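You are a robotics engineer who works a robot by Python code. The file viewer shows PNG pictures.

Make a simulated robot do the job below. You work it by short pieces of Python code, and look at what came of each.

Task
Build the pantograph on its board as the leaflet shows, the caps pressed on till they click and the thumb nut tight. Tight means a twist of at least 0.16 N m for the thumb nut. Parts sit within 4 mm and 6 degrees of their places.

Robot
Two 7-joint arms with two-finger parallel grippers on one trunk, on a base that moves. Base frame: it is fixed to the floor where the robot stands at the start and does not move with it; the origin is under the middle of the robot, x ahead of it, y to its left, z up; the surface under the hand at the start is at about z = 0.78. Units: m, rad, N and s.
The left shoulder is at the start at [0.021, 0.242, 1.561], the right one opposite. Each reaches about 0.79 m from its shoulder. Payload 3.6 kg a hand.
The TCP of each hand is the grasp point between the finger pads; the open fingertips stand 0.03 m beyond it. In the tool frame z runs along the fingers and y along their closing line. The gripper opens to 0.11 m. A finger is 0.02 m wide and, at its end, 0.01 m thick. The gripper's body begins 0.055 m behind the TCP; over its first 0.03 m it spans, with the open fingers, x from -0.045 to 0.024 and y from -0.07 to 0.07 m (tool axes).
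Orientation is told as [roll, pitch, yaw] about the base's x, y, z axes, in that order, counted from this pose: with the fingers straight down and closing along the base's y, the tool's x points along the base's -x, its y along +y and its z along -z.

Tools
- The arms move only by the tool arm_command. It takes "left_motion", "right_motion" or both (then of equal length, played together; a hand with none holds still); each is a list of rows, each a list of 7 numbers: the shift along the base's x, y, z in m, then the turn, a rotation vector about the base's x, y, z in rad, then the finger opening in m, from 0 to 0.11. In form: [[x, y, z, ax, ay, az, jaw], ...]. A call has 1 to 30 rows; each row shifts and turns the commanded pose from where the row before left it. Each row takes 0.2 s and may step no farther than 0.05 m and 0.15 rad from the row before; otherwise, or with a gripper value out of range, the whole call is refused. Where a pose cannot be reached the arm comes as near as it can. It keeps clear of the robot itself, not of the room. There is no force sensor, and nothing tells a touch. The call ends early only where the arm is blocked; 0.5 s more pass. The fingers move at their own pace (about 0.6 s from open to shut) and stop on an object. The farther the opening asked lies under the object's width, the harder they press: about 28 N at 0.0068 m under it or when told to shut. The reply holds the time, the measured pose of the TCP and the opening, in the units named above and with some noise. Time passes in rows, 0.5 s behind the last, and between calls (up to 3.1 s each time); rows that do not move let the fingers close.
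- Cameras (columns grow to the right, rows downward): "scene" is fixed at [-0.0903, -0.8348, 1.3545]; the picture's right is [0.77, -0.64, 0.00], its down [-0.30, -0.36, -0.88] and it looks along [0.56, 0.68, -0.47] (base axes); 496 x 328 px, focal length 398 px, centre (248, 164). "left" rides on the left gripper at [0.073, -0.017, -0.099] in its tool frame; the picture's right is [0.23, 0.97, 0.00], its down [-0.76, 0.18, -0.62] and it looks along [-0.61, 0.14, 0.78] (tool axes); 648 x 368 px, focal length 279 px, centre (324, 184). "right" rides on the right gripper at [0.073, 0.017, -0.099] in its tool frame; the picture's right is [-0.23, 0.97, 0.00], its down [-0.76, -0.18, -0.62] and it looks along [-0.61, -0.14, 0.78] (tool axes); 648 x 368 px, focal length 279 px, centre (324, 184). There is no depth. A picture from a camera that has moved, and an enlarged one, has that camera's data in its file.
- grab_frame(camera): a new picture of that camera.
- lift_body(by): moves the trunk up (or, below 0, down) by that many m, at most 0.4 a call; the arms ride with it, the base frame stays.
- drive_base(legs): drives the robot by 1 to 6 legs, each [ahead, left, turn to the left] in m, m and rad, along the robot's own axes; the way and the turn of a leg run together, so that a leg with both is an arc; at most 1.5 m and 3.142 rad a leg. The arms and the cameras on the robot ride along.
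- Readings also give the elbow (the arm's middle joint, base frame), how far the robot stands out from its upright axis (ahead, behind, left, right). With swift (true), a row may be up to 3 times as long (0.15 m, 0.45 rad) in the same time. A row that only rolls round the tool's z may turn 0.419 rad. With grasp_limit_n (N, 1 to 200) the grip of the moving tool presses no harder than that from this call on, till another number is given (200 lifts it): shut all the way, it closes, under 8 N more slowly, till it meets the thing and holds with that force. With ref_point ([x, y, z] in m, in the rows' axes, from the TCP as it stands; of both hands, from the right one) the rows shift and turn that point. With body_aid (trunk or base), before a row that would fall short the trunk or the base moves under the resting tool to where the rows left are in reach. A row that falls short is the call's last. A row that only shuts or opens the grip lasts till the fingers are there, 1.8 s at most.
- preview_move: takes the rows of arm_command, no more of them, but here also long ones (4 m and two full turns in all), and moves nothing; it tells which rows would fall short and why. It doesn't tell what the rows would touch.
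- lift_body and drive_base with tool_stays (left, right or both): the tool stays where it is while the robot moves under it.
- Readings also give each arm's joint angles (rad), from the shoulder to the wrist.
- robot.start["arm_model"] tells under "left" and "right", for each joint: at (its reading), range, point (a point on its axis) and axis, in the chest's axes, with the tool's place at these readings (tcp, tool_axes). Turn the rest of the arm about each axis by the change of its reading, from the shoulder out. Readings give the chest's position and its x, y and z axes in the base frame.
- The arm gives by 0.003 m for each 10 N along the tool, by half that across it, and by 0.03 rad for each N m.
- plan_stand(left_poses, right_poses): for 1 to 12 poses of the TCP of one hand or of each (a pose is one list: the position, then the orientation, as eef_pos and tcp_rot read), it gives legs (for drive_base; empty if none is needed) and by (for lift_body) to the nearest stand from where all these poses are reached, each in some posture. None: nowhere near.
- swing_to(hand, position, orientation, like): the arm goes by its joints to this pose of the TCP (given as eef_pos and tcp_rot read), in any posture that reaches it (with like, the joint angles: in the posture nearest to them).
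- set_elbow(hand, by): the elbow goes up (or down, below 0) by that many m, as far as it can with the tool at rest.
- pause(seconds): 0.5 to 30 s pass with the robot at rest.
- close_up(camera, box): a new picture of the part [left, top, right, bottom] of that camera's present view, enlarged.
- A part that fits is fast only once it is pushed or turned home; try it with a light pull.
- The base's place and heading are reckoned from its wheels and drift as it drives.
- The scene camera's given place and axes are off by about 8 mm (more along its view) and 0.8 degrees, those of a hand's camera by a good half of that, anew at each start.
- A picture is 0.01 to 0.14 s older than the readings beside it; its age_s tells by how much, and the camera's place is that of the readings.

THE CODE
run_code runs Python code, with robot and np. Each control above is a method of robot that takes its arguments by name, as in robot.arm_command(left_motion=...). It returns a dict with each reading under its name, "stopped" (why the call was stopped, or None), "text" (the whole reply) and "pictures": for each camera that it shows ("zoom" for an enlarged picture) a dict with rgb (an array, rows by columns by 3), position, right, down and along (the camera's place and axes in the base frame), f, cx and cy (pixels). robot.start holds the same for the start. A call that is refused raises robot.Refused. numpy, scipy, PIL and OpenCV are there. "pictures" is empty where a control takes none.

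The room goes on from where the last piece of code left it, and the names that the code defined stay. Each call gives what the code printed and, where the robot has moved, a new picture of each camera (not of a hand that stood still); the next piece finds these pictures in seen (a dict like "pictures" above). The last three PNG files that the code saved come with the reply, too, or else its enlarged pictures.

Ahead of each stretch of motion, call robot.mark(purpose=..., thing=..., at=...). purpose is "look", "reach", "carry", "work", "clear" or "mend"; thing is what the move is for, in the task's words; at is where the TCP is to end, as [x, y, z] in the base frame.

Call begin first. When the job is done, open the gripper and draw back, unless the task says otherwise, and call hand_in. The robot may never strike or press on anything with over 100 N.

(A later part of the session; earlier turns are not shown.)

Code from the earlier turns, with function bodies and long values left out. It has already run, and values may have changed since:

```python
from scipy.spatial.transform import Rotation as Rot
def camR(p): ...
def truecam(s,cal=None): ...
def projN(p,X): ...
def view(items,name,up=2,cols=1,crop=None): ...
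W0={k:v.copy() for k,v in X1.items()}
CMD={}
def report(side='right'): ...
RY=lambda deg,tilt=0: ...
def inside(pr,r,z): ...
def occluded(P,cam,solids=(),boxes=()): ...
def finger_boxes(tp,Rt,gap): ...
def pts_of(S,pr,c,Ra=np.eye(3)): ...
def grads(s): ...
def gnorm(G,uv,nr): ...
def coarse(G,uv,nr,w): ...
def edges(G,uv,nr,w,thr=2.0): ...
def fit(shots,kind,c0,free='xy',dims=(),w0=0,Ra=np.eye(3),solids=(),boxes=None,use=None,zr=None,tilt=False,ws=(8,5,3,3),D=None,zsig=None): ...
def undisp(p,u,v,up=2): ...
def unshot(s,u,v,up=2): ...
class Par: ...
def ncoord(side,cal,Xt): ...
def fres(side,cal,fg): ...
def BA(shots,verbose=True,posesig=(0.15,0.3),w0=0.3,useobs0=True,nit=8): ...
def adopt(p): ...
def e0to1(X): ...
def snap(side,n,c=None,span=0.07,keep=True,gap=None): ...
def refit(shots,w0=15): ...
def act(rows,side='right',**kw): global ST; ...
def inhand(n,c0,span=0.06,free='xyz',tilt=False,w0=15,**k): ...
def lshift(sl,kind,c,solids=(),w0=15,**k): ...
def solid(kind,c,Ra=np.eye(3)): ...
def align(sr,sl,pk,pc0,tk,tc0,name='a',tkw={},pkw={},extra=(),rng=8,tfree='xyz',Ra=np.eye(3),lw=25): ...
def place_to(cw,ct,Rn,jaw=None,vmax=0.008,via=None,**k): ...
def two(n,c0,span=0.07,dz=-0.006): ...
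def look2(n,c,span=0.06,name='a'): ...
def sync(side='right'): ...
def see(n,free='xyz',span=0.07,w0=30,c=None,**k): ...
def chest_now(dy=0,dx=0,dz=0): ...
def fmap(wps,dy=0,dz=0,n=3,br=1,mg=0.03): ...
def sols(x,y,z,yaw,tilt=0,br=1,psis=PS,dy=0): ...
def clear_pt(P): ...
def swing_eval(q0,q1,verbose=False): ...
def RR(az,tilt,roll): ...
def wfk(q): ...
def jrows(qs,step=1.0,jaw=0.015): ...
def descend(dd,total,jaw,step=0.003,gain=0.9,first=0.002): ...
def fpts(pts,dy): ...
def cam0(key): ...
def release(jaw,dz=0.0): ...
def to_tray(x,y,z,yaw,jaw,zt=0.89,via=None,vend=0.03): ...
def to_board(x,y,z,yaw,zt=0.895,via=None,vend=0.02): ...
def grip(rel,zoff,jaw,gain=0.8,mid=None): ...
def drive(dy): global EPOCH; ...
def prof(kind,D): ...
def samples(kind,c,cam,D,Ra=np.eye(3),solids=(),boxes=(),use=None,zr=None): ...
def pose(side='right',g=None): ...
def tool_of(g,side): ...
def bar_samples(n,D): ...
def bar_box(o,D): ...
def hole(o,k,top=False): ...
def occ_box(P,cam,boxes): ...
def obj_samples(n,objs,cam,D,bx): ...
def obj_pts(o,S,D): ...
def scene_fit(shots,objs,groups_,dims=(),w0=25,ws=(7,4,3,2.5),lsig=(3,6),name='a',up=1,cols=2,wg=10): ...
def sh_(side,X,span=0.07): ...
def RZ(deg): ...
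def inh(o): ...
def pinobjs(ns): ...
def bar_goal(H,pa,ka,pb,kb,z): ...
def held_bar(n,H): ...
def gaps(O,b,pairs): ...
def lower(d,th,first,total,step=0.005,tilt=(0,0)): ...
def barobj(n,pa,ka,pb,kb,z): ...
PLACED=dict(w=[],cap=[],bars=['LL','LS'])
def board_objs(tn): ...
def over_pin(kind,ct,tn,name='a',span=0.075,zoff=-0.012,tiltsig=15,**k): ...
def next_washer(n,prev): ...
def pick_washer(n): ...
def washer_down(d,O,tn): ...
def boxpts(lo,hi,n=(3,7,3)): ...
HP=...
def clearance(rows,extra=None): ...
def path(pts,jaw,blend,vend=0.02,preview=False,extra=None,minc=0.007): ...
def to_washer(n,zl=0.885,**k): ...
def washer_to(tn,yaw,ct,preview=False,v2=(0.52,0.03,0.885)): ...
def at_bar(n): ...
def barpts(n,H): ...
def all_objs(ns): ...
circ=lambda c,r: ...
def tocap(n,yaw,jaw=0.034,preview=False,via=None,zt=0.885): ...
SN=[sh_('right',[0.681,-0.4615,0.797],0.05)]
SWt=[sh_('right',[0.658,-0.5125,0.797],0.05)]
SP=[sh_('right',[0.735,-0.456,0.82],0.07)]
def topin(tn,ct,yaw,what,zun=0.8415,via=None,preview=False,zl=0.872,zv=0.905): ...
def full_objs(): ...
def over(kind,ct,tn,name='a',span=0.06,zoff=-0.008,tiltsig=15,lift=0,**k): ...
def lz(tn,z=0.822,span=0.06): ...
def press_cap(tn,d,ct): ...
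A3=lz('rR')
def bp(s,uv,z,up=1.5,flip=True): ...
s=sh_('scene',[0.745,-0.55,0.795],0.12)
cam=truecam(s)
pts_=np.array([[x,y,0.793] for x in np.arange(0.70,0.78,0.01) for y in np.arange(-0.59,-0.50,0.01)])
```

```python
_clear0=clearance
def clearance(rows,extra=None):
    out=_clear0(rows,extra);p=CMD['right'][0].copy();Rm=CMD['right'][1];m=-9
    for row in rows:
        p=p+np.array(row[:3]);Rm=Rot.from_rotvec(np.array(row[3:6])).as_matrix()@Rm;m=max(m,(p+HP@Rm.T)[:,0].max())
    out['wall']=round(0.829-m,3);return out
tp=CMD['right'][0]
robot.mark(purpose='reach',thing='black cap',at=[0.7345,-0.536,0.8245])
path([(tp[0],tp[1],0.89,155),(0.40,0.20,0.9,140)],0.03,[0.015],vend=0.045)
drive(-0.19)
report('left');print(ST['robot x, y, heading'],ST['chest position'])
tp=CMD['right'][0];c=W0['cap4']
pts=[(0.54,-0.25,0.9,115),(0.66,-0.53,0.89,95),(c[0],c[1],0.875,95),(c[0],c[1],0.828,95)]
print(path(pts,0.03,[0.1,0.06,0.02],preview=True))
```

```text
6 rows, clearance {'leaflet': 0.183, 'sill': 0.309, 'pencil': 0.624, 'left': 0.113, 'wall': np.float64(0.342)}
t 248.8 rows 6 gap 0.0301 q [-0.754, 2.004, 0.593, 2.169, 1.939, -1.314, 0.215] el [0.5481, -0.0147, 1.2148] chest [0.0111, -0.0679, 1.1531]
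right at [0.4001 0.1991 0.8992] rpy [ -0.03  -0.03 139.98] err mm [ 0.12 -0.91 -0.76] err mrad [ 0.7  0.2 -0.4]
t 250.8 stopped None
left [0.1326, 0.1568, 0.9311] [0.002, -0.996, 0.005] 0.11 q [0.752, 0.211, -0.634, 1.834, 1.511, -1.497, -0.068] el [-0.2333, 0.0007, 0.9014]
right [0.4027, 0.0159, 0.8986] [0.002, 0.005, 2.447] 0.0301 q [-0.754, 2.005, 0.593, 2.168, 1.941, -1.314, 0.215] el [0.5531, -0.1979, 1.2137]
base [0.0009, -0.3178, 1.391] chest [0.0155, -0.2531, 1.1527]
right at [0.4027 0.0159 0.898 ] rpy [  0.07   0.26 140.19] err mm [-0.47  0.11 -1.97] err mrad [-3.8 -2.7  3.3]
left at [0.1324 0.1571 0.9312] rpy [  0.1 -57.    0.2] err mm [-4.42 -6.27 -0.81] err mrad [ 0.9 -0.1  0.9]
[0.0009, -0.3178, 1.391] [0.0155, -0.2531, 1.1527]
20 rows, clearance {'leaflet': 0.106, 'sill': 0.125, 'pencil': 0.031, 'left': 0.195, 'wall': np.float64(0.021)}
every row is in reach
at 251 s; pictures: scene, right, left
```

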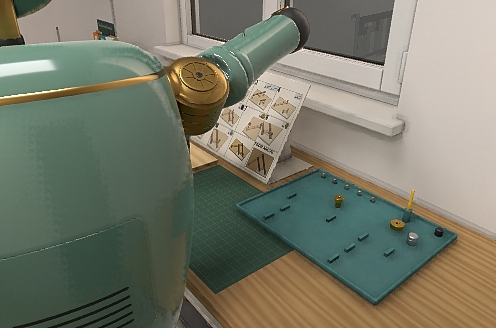

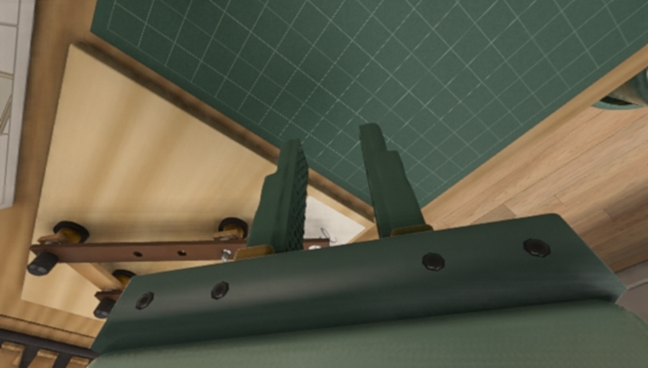

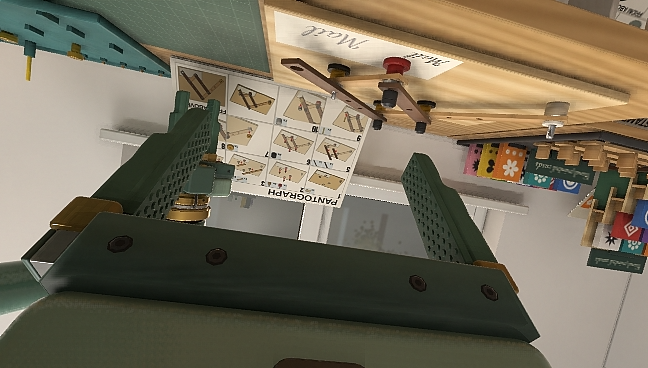

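```python
objs=full_objs();st=list(objs)
ss=[sh_('right',np.r_[W0['rB'][:2],0.815],0.09),sh_('right',np.r_[W0['rC'][:2],0.815],0.09),sh_('left',np.r_[W0['rC'][:2],0.82],0.08),sh_('left',np.r_[W0['pivtop'][:2],0.82],0.08)]
g=[(st,[6,6,2,0,0,10])]+[([n],[.6,.6,.2,0,0,4 if 'bar' in objs[n] else 0]) for n in st if n[0]!='r']
O,D=scene_fit(ss,objs,g,w0=45,up=1.5,lsig=(2,3))
for n in('rA','rB','rC','rR','piv'): print(n,O[n]['c'],((O[n]['c']-objs[n]['c'])*1000).round(1))
```

```text
fit {'r:LL': (0.59, 42), 'r:DL': (0.58, 166), 'r:rB': (0.46, 161), 'r:pB': (0.26, 16), 'r:wrB': (0.62, 17), 'r:crB': (0.62, 121), 'r:LS': (0.49, 24), 'r:rC': (0.56, 72), 'r:pC': (0.49, 9), 'r:wrC': (0.43, 11), 'l:LL': (0.33, 94), 'l:DS': (0.39, 19), 'l:rR': (0.43, 50), 'l:pR': (0.35, 9), 'l:LS': (0.29, 58), 'l:wrR': (0.38, 13), 'l:rC': (0.31, 174), 'l:pC': (0.62, 89), 'l:wrC': (0.3, 23), 'l:DL': (0.33, 342), 'l:rB': (0.27, 105), 'l:pB': (0.16, 20), 'l:wrB': (0.51, 25), 'l:crR': (0.86, 57), 'l:piv': (0.41, 140), 'l:wpivtop': (0.45, 120)} left corr [ 0.   0.4 -2.7 -0.9 -0.9 -0.7] {}
rA [0.4673 0.3622 0.7905] [-1.7  2.9 -3. ]
rB [0.5342 0.3044 0.7905] [-1.7  2.9 -3. ]
rC [0.3956 0.1935 0.7905] [-1.7  2.9 -3. ]
rR [0.3288 0.2512 0.7905] [-1.7  2.9 -3. ]
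piv [0.3328 0.4775 0.7903] [-2.3  2.7 -3.2]
at 251 s; pictures: a.png
```

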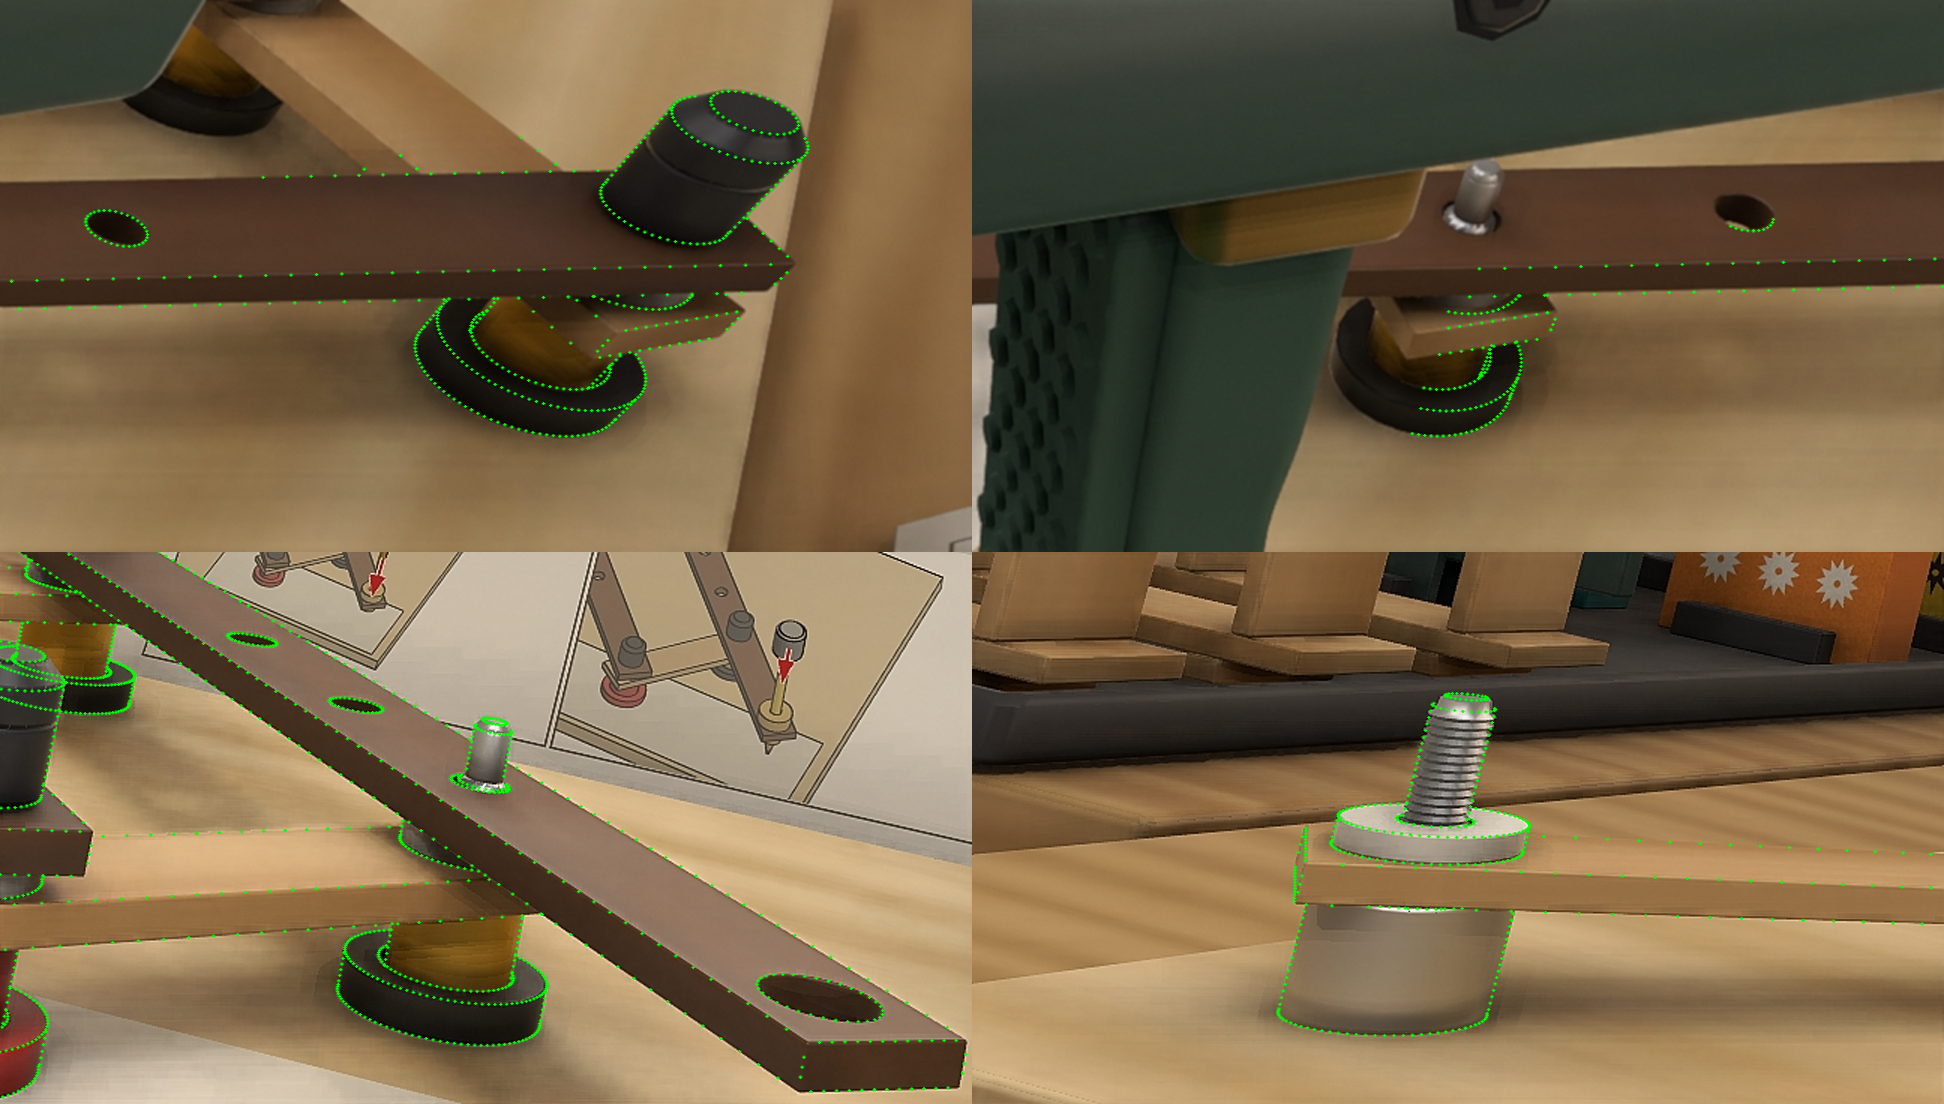

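```python
c=W0['cap4']+[-0.001,0.0015,0]
pts=[(0.54,-0.25,0.9,115),(0.66,-0.53,0.89,95),(c[0],c[1],0.875,95),(c[0],c[1],0.829,95)]
path(pts,0.03,[0.1,0.06,0.02],minc=0.012)
f=see('cap4',span=0.09);cam=truecam(f['items'][0][0]);cc=f['c']
rim=lambda z:np.array([[cc[0]+0.0267,cc[1]+t,cc[2]+z] for t in np.arange(-0.029,0.06,0.003)]+[[cc[0]+t,cc[1]-0.029,cc[2]+z] for t in np.arange(-0.06,0.027,0.003)])
view([(f['items'][0][0],f['items'][0][1]+[(projN(cam,rim(0.007)),(255,0,0))])],'a',up=2.5)
```

```text
20 rows, clearance {'leaflet': 0.106, 'sill': 0.125, 'pencil': 0.03, 'left': 0.195, 'wall': np.float64(0.022)}
t 255.2 rows 20 gap 0.0301 q [-0.628, 0.719, 1.651, 0.97, 1.478, -2.101, -1.086] el [0.4485, -0.475, 1.0029] chest [0.0148, -0.2534, 1.1522]
right at [ 0.7339 -0.5358  0.8273] rpy [ 0.11  0.26 95.16] err mm [ 0.42 -1.11 -1.71] err mrad [-4.7  1.5  2.8]
cap4 [ 0.7363 -0.5334  0.7851] map err [ 1.82  2.8  -1.41] rel to tcp [  2.4    2.41 -42.2 ] med 0.54 141
at 255 s; pictures: scene, right, a.png
```

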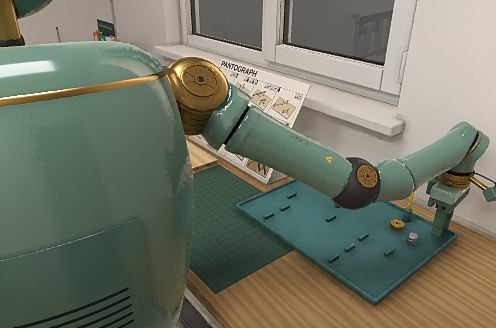

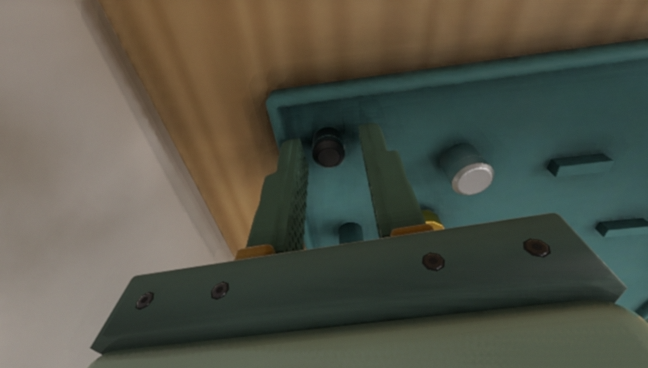

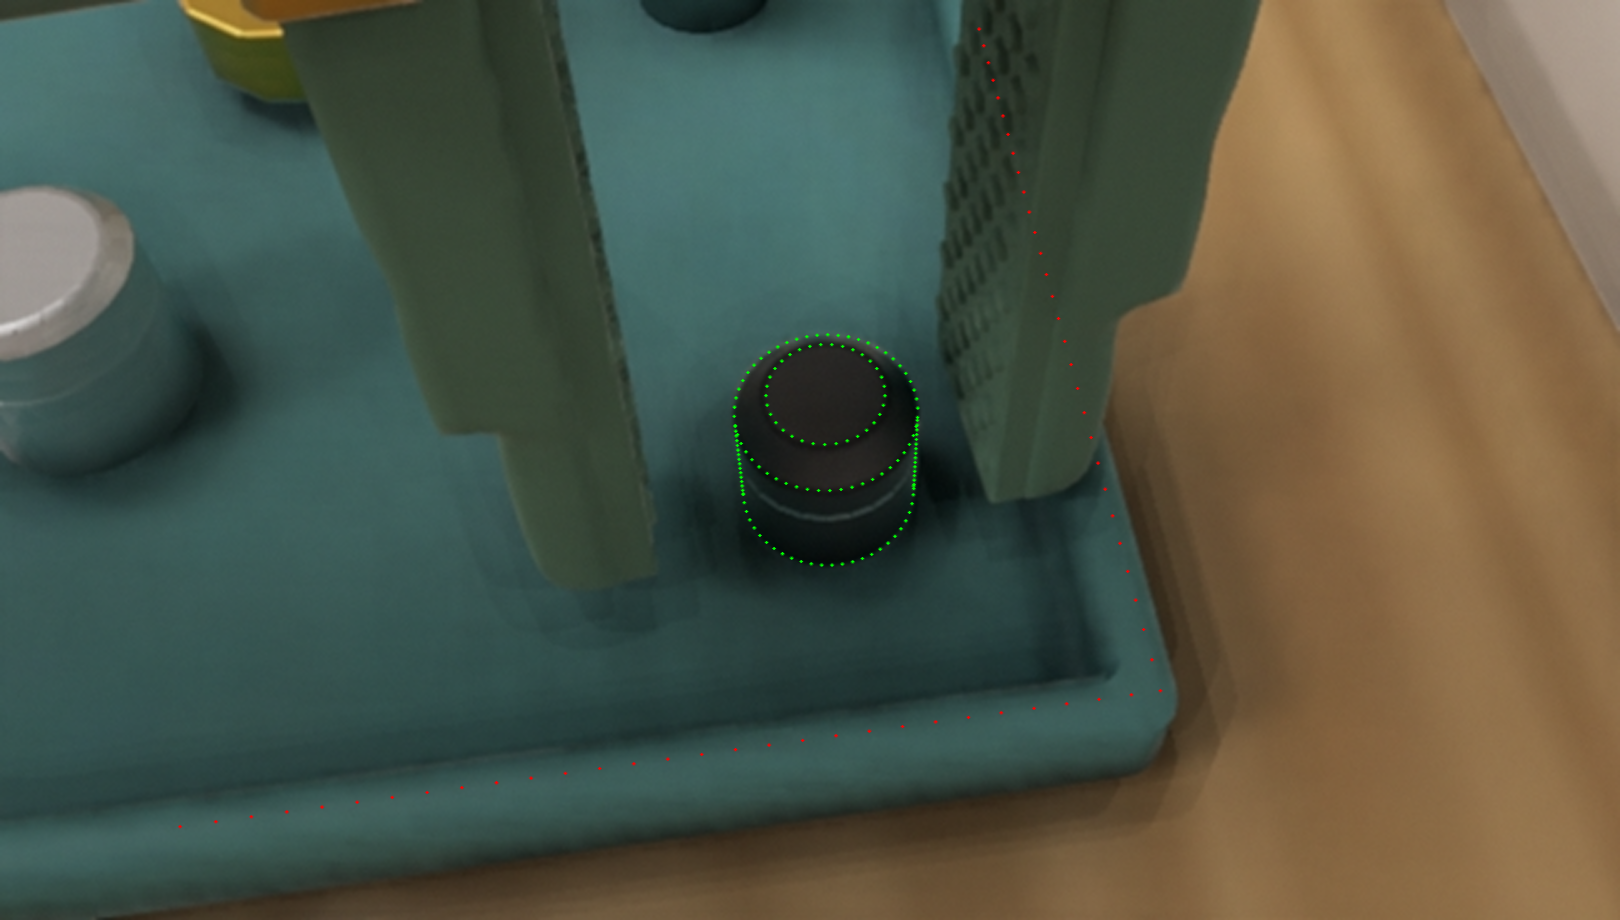

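```python
rel=f['rel']
act([[rel[0]*0.85,rel[1]*0.85,-0.002,0,0,0,0.025],[0,0,rel[2]+0.0378+0.002,0,0,0,0.022],[0,0,0,0,0,0,0.006]])
h=inhand('cap4',f['c']);ct=h['ct'];view(h['items'],'a',up=1.5)
SWt.append(sh_('right',[0.659,-0.510,0.797],0.05))
def cap4path(yaw,ct,preview=True):
    tp=CMD['right'][0];t=np.r_[W0['rC'][:2]+[-0.0015,0.002],0.8405]-RY(yaw)@ct
    pts=[(tp[0],tp[1],0.875,95),(0.65,-0.52,0.895,97),(0.55,-0.2,0.9,125),(t[0],t[1],t[2]+0.026,yaw),(*t,yaw)]
    if not preview: robot.mark(purpose='carry',thing='black cap',at=[float(v) for v in t])
    return path(pts,CMD['right'][2],[0.02,0.06,0.12,0.015],preview=preview,minc=0.012)
print(cap4path(170,ct))
```

```text
t 256.2 gap 0.0165 q [-0.621, 0.726, 1.641, 0.958, 1.466, -2.084, -1.094] el [0.4526, -0.47, 1.0026]
right at [ 0.7359 -0.5326  0.8243] rpy [ 0.1   0.28 95.11] err mm [ 0.38  0.02 -0.33] err mrad [-5.   1.4  1.9]
cap4 in hand mm [-0.86 -0.19 38.73] world [ 0.736  -0.5319  0.7855] axis mrad [0. 0.] med 0.67 83
23 rows, clearance {'leaflet': 0.074, 'sill': 0.121, 'pencil': 0.028, 'left': 0.18, 'wall': np.float64(0.02)}
every row is in reach
at 256 s; pictures: scene, right, a.png
```

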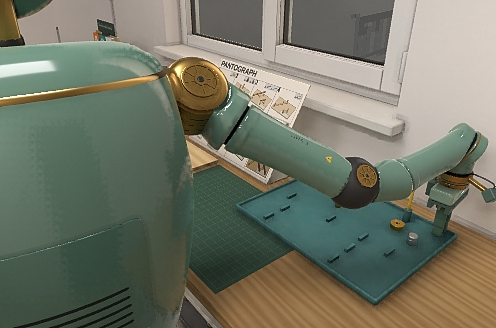

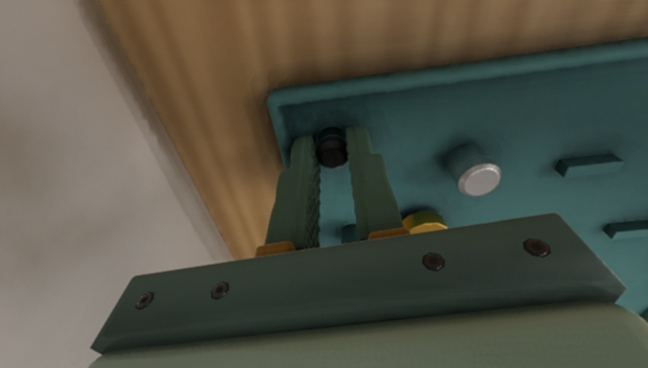

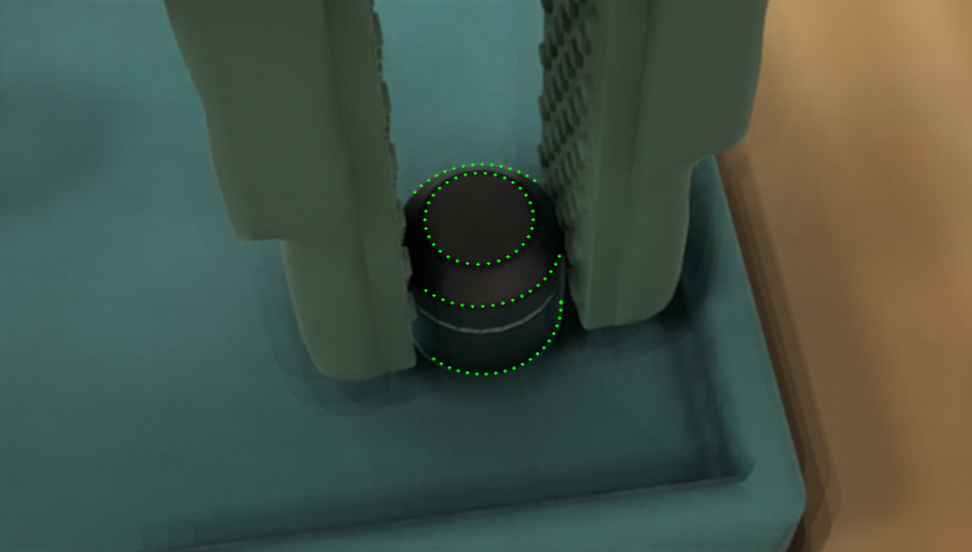

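```python
cap4path(170,ct,preview=False)
d,O,ct=over('cap',ct,'rC')
```

```text
23 rows, clearance {'leaflet': 0.074, 'sill': 0.121, 'pencil': 0.028, 'left': 0.18, 'wall': np.float64(0.02)}
t 261.2 rows 23 gap 0.0165 q [-1.121, 2.489, 0.834, 1.408, 2.258, -1.25, -0.644] el [0.4737, -0.0594, 1.202] chest [0.0145, -0.2529, 1.1547]
right at [0.3973 0.191  0.8786] rpy [ -0.07   0.07 169.91] err mm [ 0.73 -1.32 -0.61] err mrad [ 1.  -1.4 -1.6]
fit {'r:DS': (0.45, 11), 'r:LS': (0.7, 36), 'r:rC': (0.57, 79), 'r:pC': (1.28, 5), 'r:wrC': (0.69, 6), 'r:DL': (0.4, 134), 'r:part': (0.76, 86), 'l:LL': (0.59, 14), 'l:DS': (0.36, 18), 'l:rR': (0.28, 16), 'l:pR': (0.12, 6), 'l:LS': (0.59, 58), 'l:wrR': (0.37, 12), 'l:rC': (0.39, 142), 'l:pC': (0.6, 89), 'l:wrC': (0.24, 23), 'l:DL': (0.29, 339), 'l:rB': (0.34, 104), 'l:pB': (0.13, 20), 'l:wrB': (0.31, 22), 'l:crB': (0.36, 56), 'l:crR': (0.39, 53), 'l:part': (0.27, 78)} left corr [ 1.8  0.3  0.6 -1.3 -1.8 -0.3] {}
tip minus part mm [-0.73  1.68 -4.15] pin at [0.3966 0.1926 0.794 ] in hand [-0.06  0.13 37.07] part axis mrad [ 1. -1.]
at 261 s; pictures: scene, right, a.png
```

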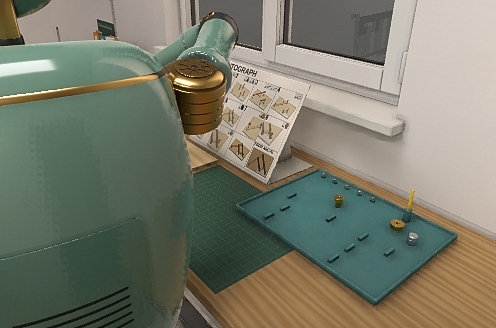

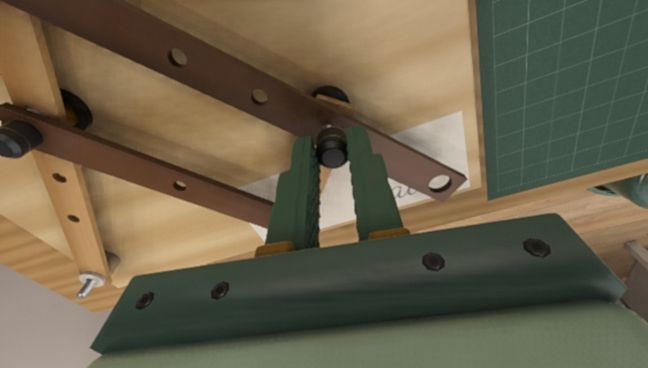

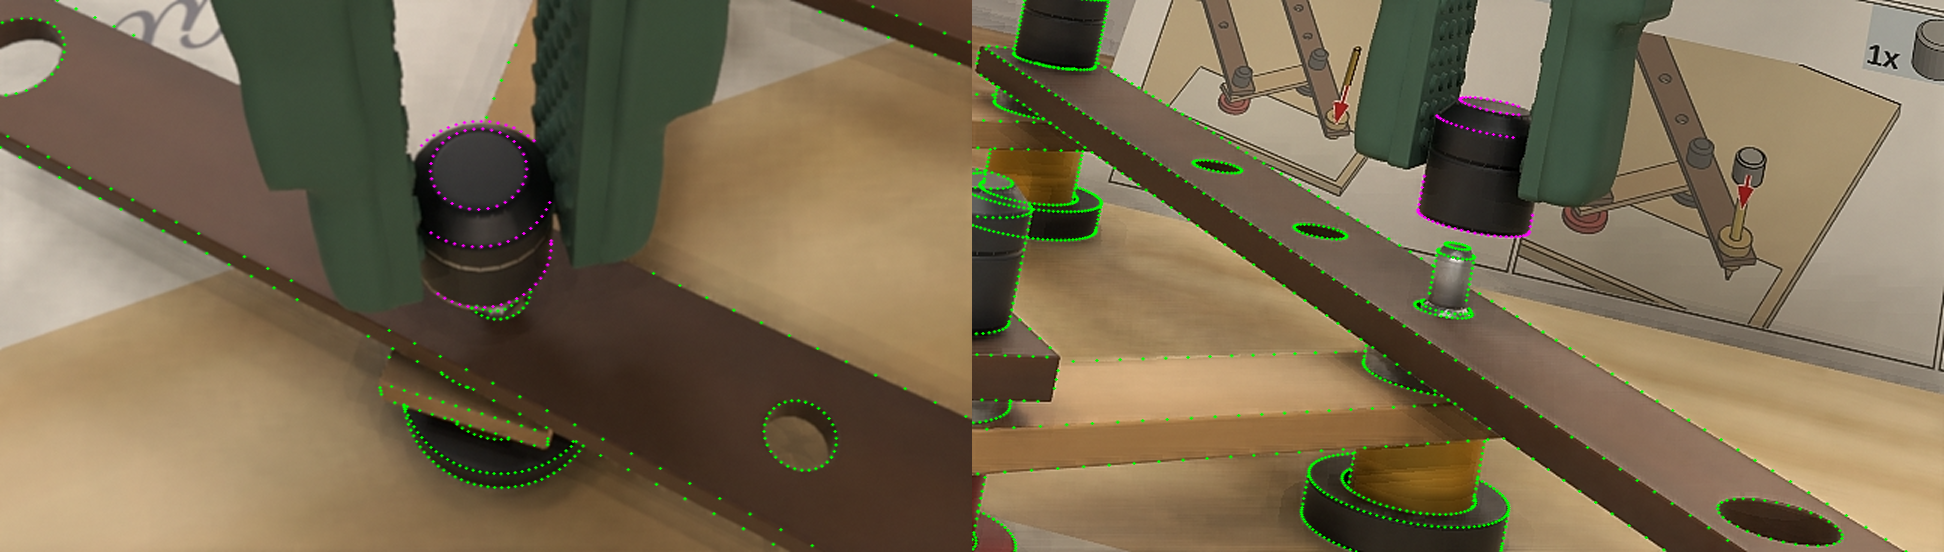

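```python
act([[d[0]*0.9,d[1]*0.9,d[2]+0.0018,0,0,0,0.006]])
d,O,ct=over('cap',ct,'rC')
```

```text
t 261.8 gap 0.0165 q [-1.129, 2.499, 0.836, 1.396, 2.262, -1.248, -0.648] el [0.4693, -0.0541, 1.1993]
right at [0.3953 0.193  0.8765] rpy [ -0.06   0.09 169.89] err mm [-0.69 -0.85 -0.4 ] err mrad [ 0.7 -1.7 -2. ]
fit {'r:DS': (0.43, 13), 'r:LS': (0.65, 38), 'r:rC': (0.54, 76), 'r:pC': (1.15, 10), 'r:wrC': (0.34, 6), 'r:DL': (0.4, 137), 'r:part': (0.68, 83), 'l:LL': (0.53, 14), 'l:DS': (0.39, 18), 'l:rR': (0.34, 18), 'l:pR': (0.31, 10), 'l:LS': (0.47, 58), 'l:wrR': (0.24, 13), 'l:rC': (0.43, 144), 'l:pC': (0.6, 91), 'l:wrC': (0.25, 23), 'l:DL': (0.33, 341), 'l:rB': (0.27, 104), 'l:pB': (0.24, 20), 'l:wrB': (0.28, 22), 'l:crB': (0.43, 52), 'l:crR': (0.48, 57), 'l:part': (0.26, 79)} left corr [ 1.4 -0.2  0.5 -1.2 -2.  -0.1] {}
tip minus part mm [ 0.97 -0.82 -2.31] pin at [0.3963 0.1921 0.7939] in hand [-0.02  0.1  36.87] part axis mrad [1. 1.]
at 262 s; pictures: scene, a.png
```

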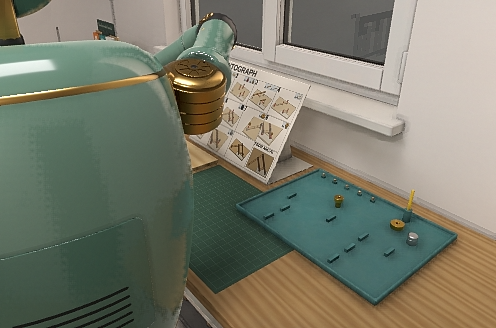

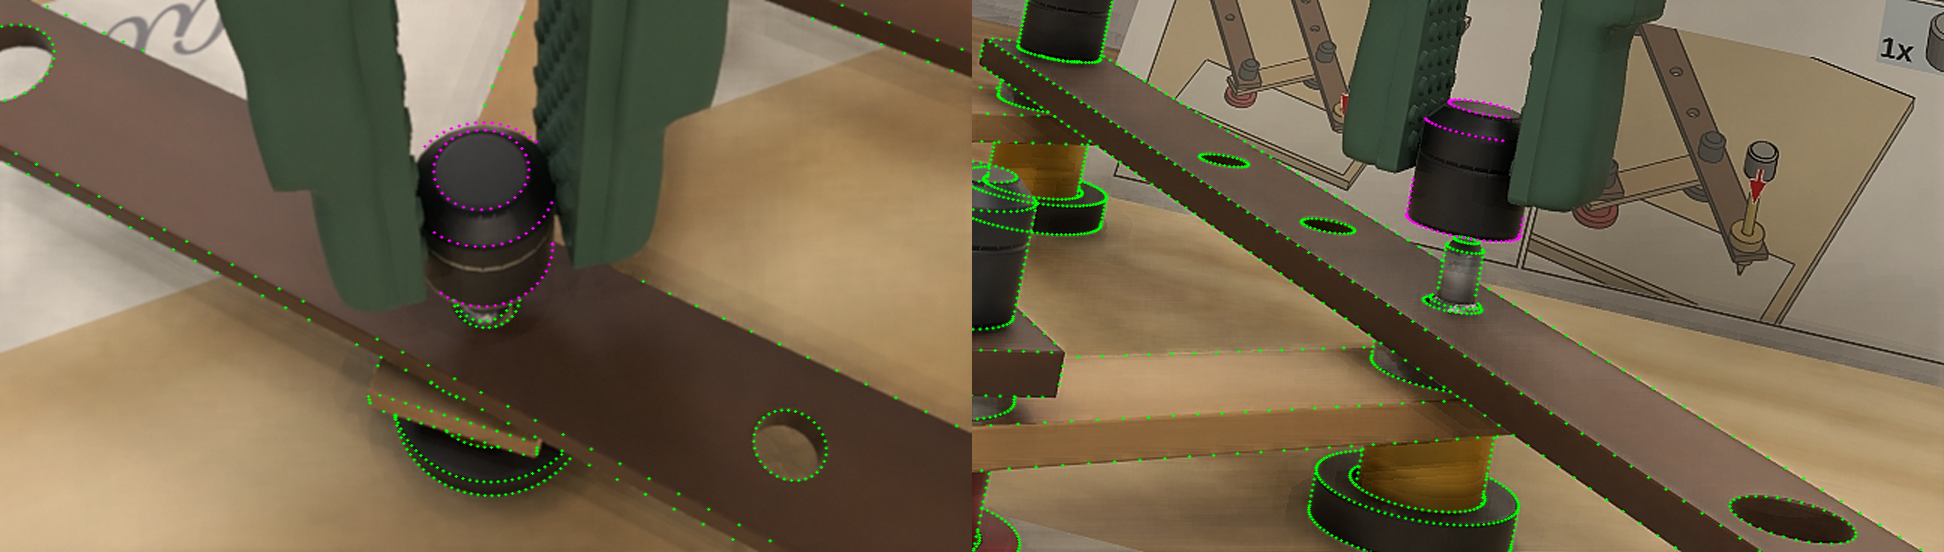

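```python
d[:2]*=0.65
O=press_cap('rC',d,ct)
```

```text
t 262.9 gap 0.0165 q [-1.15, 2.503, 0.834, 1.386, 2.248, -1.227, -0.654] el [0.4678, -0.05, 1.194]
right at [0.3957 0.1926 0.8658] rpy [ -0.01   0.1  169.87] err mm [-0.86 -0.65  0.43] err mrad [-0.1 -1.7 -2.4]
fit {'r:DS': (0.55, 12), 'r:LS': (0.51, 37), 'r:rC': (0.55, 83), 'r:wrC': (0.39, 6), 'r:DL': (0.48, 119), 'r:part': (0.72, 85), 'l:LL': (0.59, 14), 'l:DS': (0.39, 18), 'l:rR': (0.52, 30), 'l:pR': (0.36, 11), 'l:LS': (0.4, 56), 'l:wrR': (0.32, 13), 'l:rC': (0.37, 163), 'l:pC': (0.55, 29), 'l:wrC': (0.27, 23), 'l:DL': (0.38, 316), 'l:rB': (0.32, 108), 'l:pB': (0.19, 19), 'l:wrB': (0.41, 22), 'l:crB': (0.47, 46), 'l:crR': (0.46, 60), 'l:part': (0.45, 77)} left corr [ 1.3 -0.   0.1 -0.4 -1.6 -0.4] {}
tip minus part mm [-0.23 -0.12  7.97] pin at [0.396  0.1923 0.7935] in hand [ 0.51  0.15 36.82] part axis mrad [-12.  -0.]
t 263.7 gap 0.0165 q [-1.159, 2.51, 0.834, 1.375, 2.244, -1.222, -0.658] el [0.4709, -0.0486, 1.1904]
right at [0.3952 0.1928 0.865 ] rpy [ -0.22   0.31 169.93] err mm [-1.34 -0.48  8.41] err mrad [ 2.9 -6.  -1.2]
fit {'r:DS': (0.52, 12), 'r:LS': (0.53, 37), 'r:rC': (0.42, 83), 'r:wrC': (0.86, 6), 'r:DL': (0.44, 117), 'r:part': (0.8, 83), 'l:LL': (0.57, 15), 'l:DS': (0.36, 18), 'l:rR': (0.75, 35), 'l:pR': (0.51, 11), 'l:LS': (0.44, 57), 'l:wrR': (0.24, 13), 'l:rC': (0.35, 175), 'l:pC': (0.48, 19), 'l:wrC': (0.31, 23), 'l:DL': (0.33, 295), 'l:rB': (0.4, 117), 'l:pB': (0.2, 20), 'l:wrB': (0.16, 22), 'l:crB': (0.52, 44), 'l:crR': (0.43, 60), 'l:part': (0.31, 78)} left corr [ 1.3 -0.7  0.6 -0.6 -1.5 -0.1] {}
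tip minus part mm [ 0.3  -0.36  9.  ] pin at [0.3962 0.1923 0.7939] in hand [ 0.46  0.16 36.73] part axis mrad [-10.   1.]
t 264.6 gap 0.0165 q [-1.152, 2.503, 0.833, 1.384, 2.248, -1.225, -0.66] el [0.4676, -0.0508, 1.1952]
right at [0.3967 0.1927 0.8648] rpy [ -0.05   0.02 169.93] err mm [ 0.15 -0.58 -1.82] err mrad [ 0.8 -0.6 -1.3]
fit {'r:DS': (0.56, 11), 'r:LS': (0.65, 36), 'r:rC': (0.47, 78), 'r:wrC': (0.44, 6), 'r:DL': (0.44, 116), 'r:part': (0.9, 83), 'l:LL': (0.43, 13), 'l:DS': (0.28, 18), 'l:rR': (0.28, 22), 'l:pR': (0.08, 5), 'l:LS': (0.59, 57), 'l:wrR': (0.18, 11), 'l:rC': (0.39, 165), 'l:pC': (0.28, 23), 'l:wrC': (0.24, 23), 'l:DL': (0.28, 298), 'l:rB': (0.27, 101), 'l:pB': (0.23, 20), 'l:wrB': (0.24, 22), 'l:crB': (0.3, 43), 'l:crR': (0.37, 53), 'l:part': (0.36, 78)} left corr [ 1.7 -1.5  0.3  0.1 -0.8 -1.1] {}
tip minus part mm [-0.35 -0.39  8.2 ] pin at [0.3968 0.192  0.7929] in hand [ 0.44  0.23 36.66] part axis mrad [-9.  5.]
washer rise mm 0.51
at 265 s; pictures: scene, right, a.png, b.png
```

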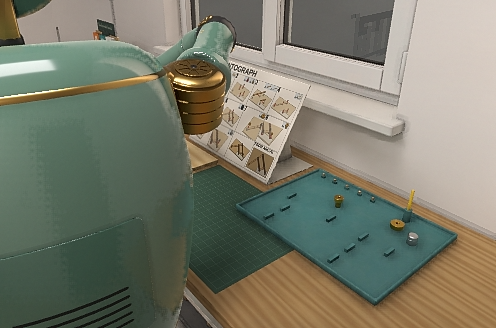

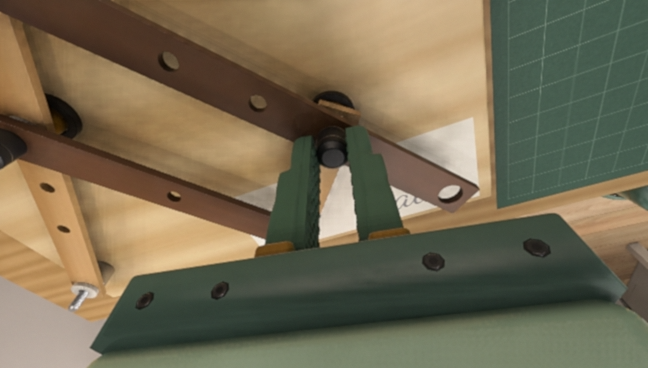

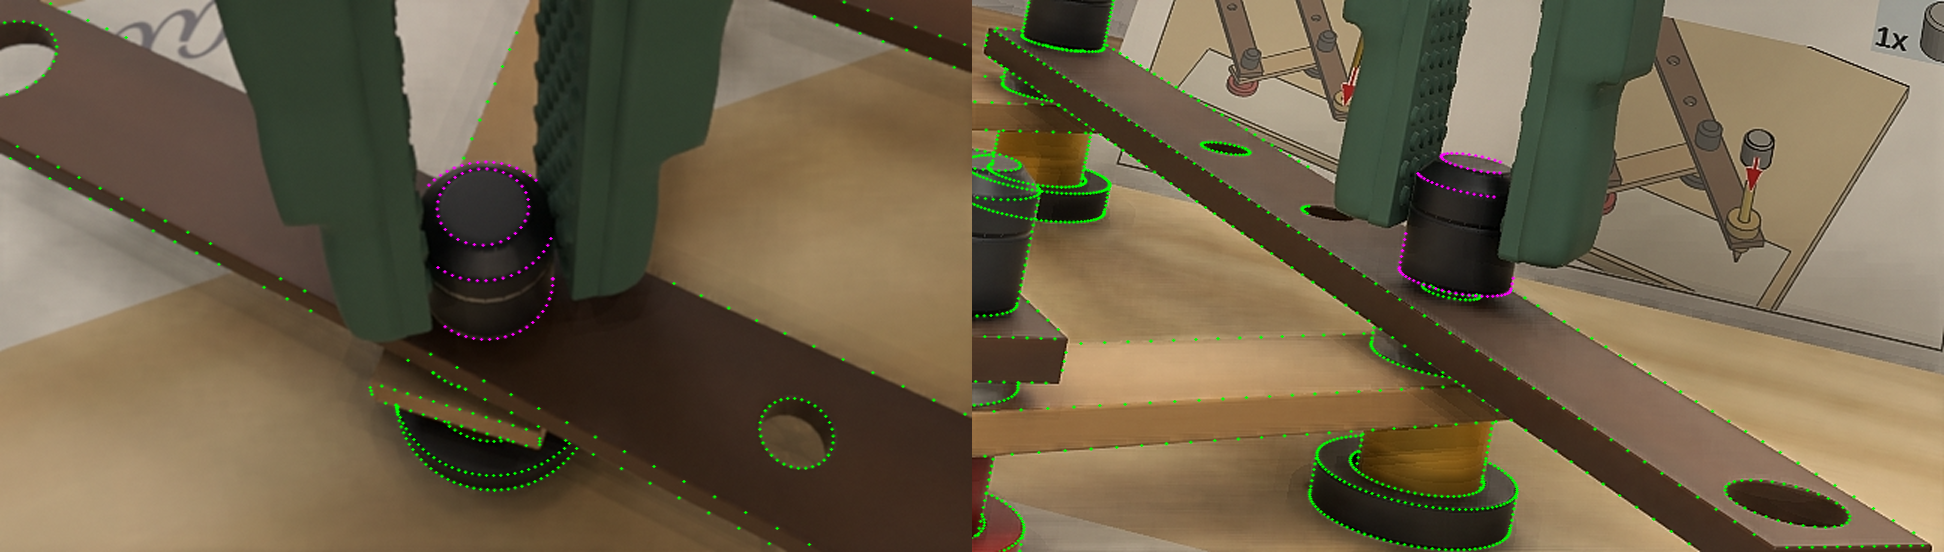

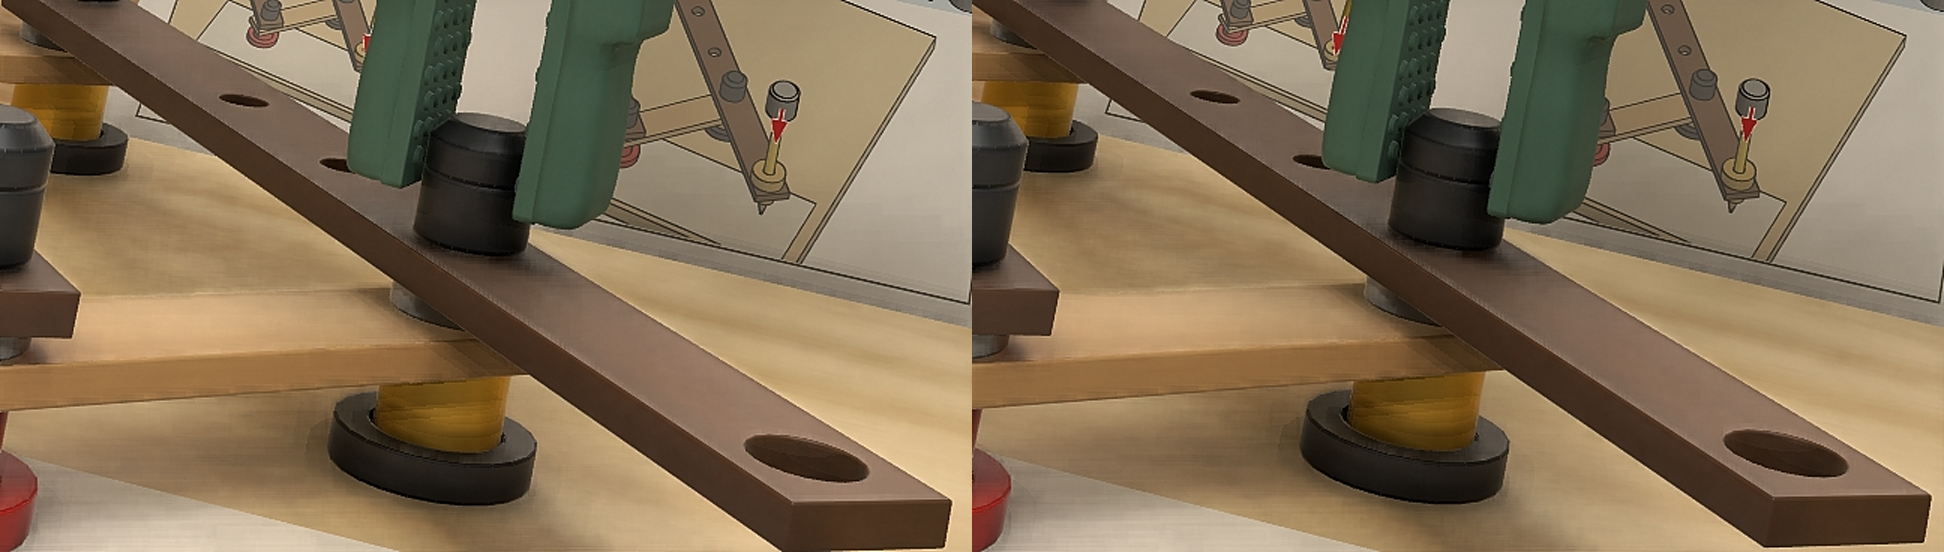

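```python
A1=lz('rC');act([[0,0,0.0015,0,0,0,0.006]])
A2=lz('rC');view([(A1,[]),(A2,[])],'b',up=1.5,cols=2)
d4,O,ct4=over('cap',ct,'rC',zoff=0.0,lift=1.5,name=None)
print('washer rise mm',round((O['wrC']['c'][2]-O['rC']['c'][2])*1000-23.6,2),'cap rise',round((O['part']['c'][2]-O['rC']['c'][2])*1000-34.4,2))
```

```text
t 265.1 gap 0.0165 q [-1.148, 2.503, 0.833, 1.382, 2.251, -1.23, -0.66] el [0.469, -0.0532, 1.1937]
right at [0.3968 0.1936 0.867 ] rpy [  0.     0.04 169.9 ] err mm [ 0.21  0.28 -1.17] err mrad [-0.2 -0.8 -1.8]
fit {'r:DS': (0.51, 13), 'r:LS': (0.72, 36), 'r:rC': (0.34, 88), 'r:DL': (0.51, 104), 'r:part': (0.7, 84), 'l:LL': (0.18, 14), 'l:DS': (0.4, 19), 'l:rR': (0.36, 22), 'l:pR': (0.33, 10), 'l:LS': (0.59, 56), 'l:wrR': (0.48, 5), 'l:rC': (0.38, 150), 'l:pC': (0.25, 35), 'l:wrC': (0.32, 11), 'l:DL': (0.92, 203), 'l:rB': (0.36, 107), 'l:pB': (0.17, 20), 'l:wrB': (0.56, 33), 'l:crB': (0.23, 48), 'l:crR': (0.48, 57), 'l:part': (0.28, 77)} left corr [ 1.4 -0.8  0.5  1.4 -0.4 -1.3] {}
tip minus part mm [-0.67 -0.4   8.15] pin at [0.3965 0.1927 0.7952] in hand [ 0.45  0.35 36.49] part axis mrad [-6.  7.]
washer rise mm 0.61 cap rise 2.81
at 265 s; pictures: scene, b.png
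```

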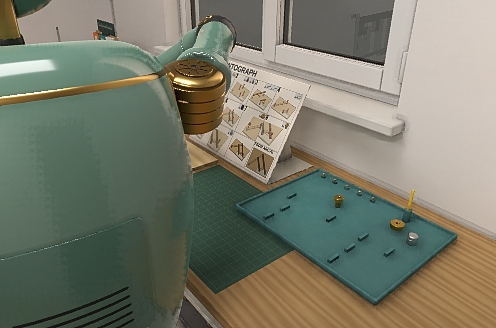

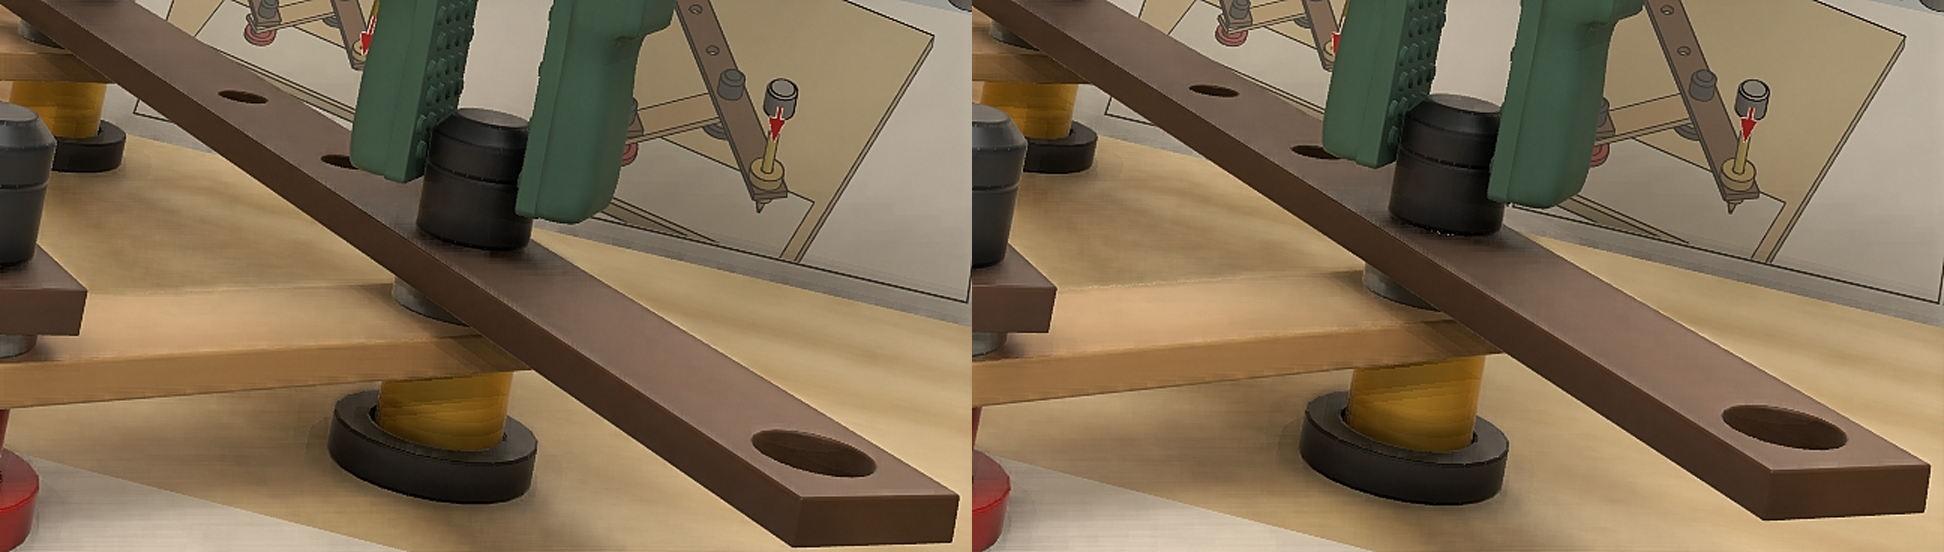

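```python
act([[0,-0.0003,-0.002,0,0,0,0.006],[0,0,-0.0018,0,0,0,0.006]])
robot.mark(purpose='clear',thing='black cap',at=[0.397,0.192,0.895])
release(0.034);PLACED['cap'].append('rC')
A3=lz('rC');view([(A3,[])],'b',up=1.5)
V=[(475,90),(563,97),(630,143),(668,227),(657,322),(598,403),(502,451),(403,440),(329,377),(304,285),(328,195),(390,124)]
P=np.array([bp(SN[1],v,0.802) for v in V]);cn=P.mean(0);ang=np.degrees(np.arctan2(P[:,1]-cn[1],P[:,0]-cn[0]));print(cn,(np.linalg.norm(P-cn,axis=1)*1000).round(2),(ang%30).round(1))
```

```text
t 265.7 gap 0.0165 q [-1.154, 2.505, 0.831, 1.382, 2.248, -1.223, -0.658] el [0.4693, -0.051, 1.1932]
right at [0.3974 0.1937 0.8652] rpy [ -0.06   0.07 169.89] err mm [0.82 0.74 0.91] err mrad [ 0.9 -1.3 -2. ]
t 266.4 gap 0.0336 q [-1.154, 2.505, 0.831, 1.384, 2.243, -1.22, -0.661] el [0.4693, -0.051, 1.1932]
right at [0.3971 0.1928 0.8635] rpy [ -0.02   0.19 170.21] err mm [ 0.55 -0.22 -0.88] err mrad [-0.2 -3.4  3.7]
[ 0.6817 -0.4613  0.802 ] [15.94 16.06 16.07 16.04 16.01 15.85 15.98 15.94 15.96 15.96 15.94 16.02] [8.2 7.5 8.9 7.6 7.7 8.5 7.8 8.3 8.  7.9 8.7 8.6]
at 266 s; pictures: scene, right, b.png
```

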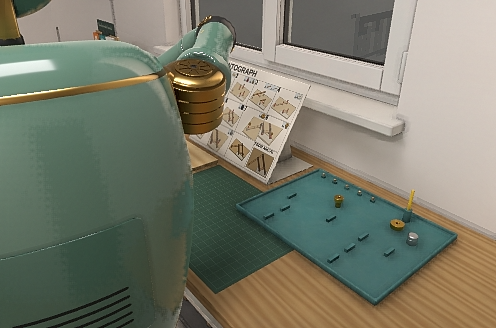

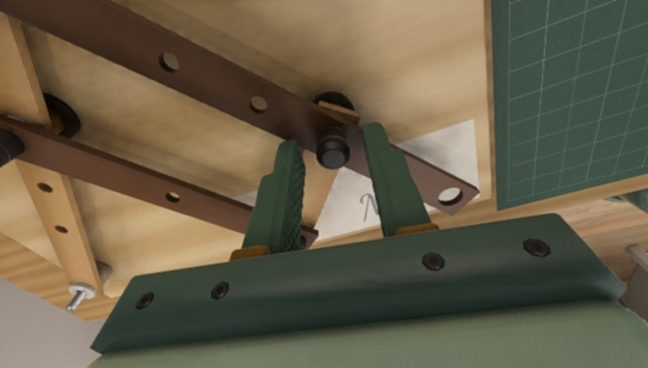

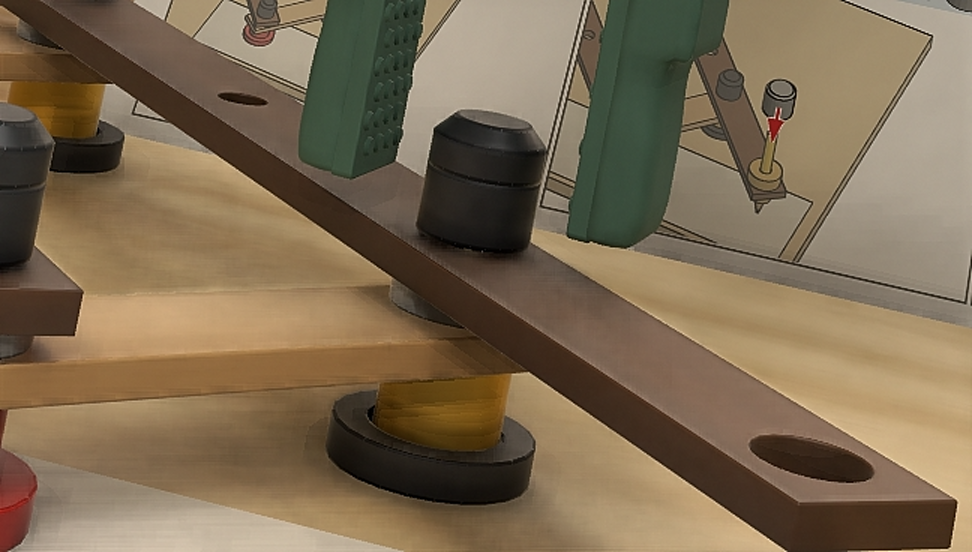

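```python
tp=CMD['right'][0];c=np.array([0.6817,-0.4613,0])+[0.0,0.002,0];yw=143.1
pts=[(tp[0],tp[1],0.895,170),(0.53,-0.2,0.9,155),(0.63,-0.42,0.89,yw),(c[0],c[1],0.872,yw),(c[0],c[1],0.8225,yw)]
print(path(pts,0.046,[0.012,0.12,0.05,0.02],preview=True))
objs=full_objs();st=list(objs)
ss=[sh_('left',np.r_[W0[n][:2],0.825],0.07) for n in('rC','rR','rB')]+[sh_('right',np.r_[W0['rC'][:2],0.825],0.07)]
g=[(st,[3,3,2,0,0,5])]+[([n],[.6,.6,.2 if n[0]!='c' else 1.0,0,0,4 if 'bar' in objs[n] else 0]) for n in st if n[0]!='r']
O,D=scene_fit(ss,objs,g,w0=25,up=1.5,lsig=(2,3))
for n in('rA','rB','rC','rR'): print(n,'cap underside over board mm',round((O['c'+n]['c'][2]-O[n]['c'][2])*1000,2))
```

```text
22 rows, clearance {'leaflet': 0.089, 'sill': 0.091, 'pencil': 0.011, 'left': 0.18, 'wall': np.float64(0.056)}
every row is in reach
fit {'l:LL': (0.28, 123), 'l:DS': (0.5, 396), 'l:rR': (0.59, 177), 'l:pR': (0.48, 28), 'l:LS': (0.57, 148), 'l:wrR': (0.57, 51), 'l:rC': (0.34, 277), 'l:pC': (0.64, 27), 'l:wrC': (0.27, 45), 'l:DL': (0.33, 658), 'l:rB': (0.34, 368), 'l:pB': (0.27, 78), 'l:wrB': (0.26, 66), 'l:crB': (0.39, 175), 'l:crR': (0.43, 305), 'l:crC': (0.34, 298), 'l:rA': (0.29, 242), 'l:pA': (0.24, 32), 'l:wrA': (0.29, 32), 'l:crA': (0.36, 125), 'r:DS': (1.99, 1), 'r:LS': (0.56, 36), 'r:rC': (0.58, 79), 'r:wrC': (1.55, 7), 'r:DL': (0.36, 82), 'r:crC': (0.64, 136)} left corr [ 2.1 -1.1 -0.3  0.8 -1.7 -0.1] {}
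rA cap underside over board mm 34.81
rB cap underside over board mm 34.71
rC cap underside over board mm 34.82
rR cap underside over board mm 34.66
at 266 s; pictures: scene, a.png
```

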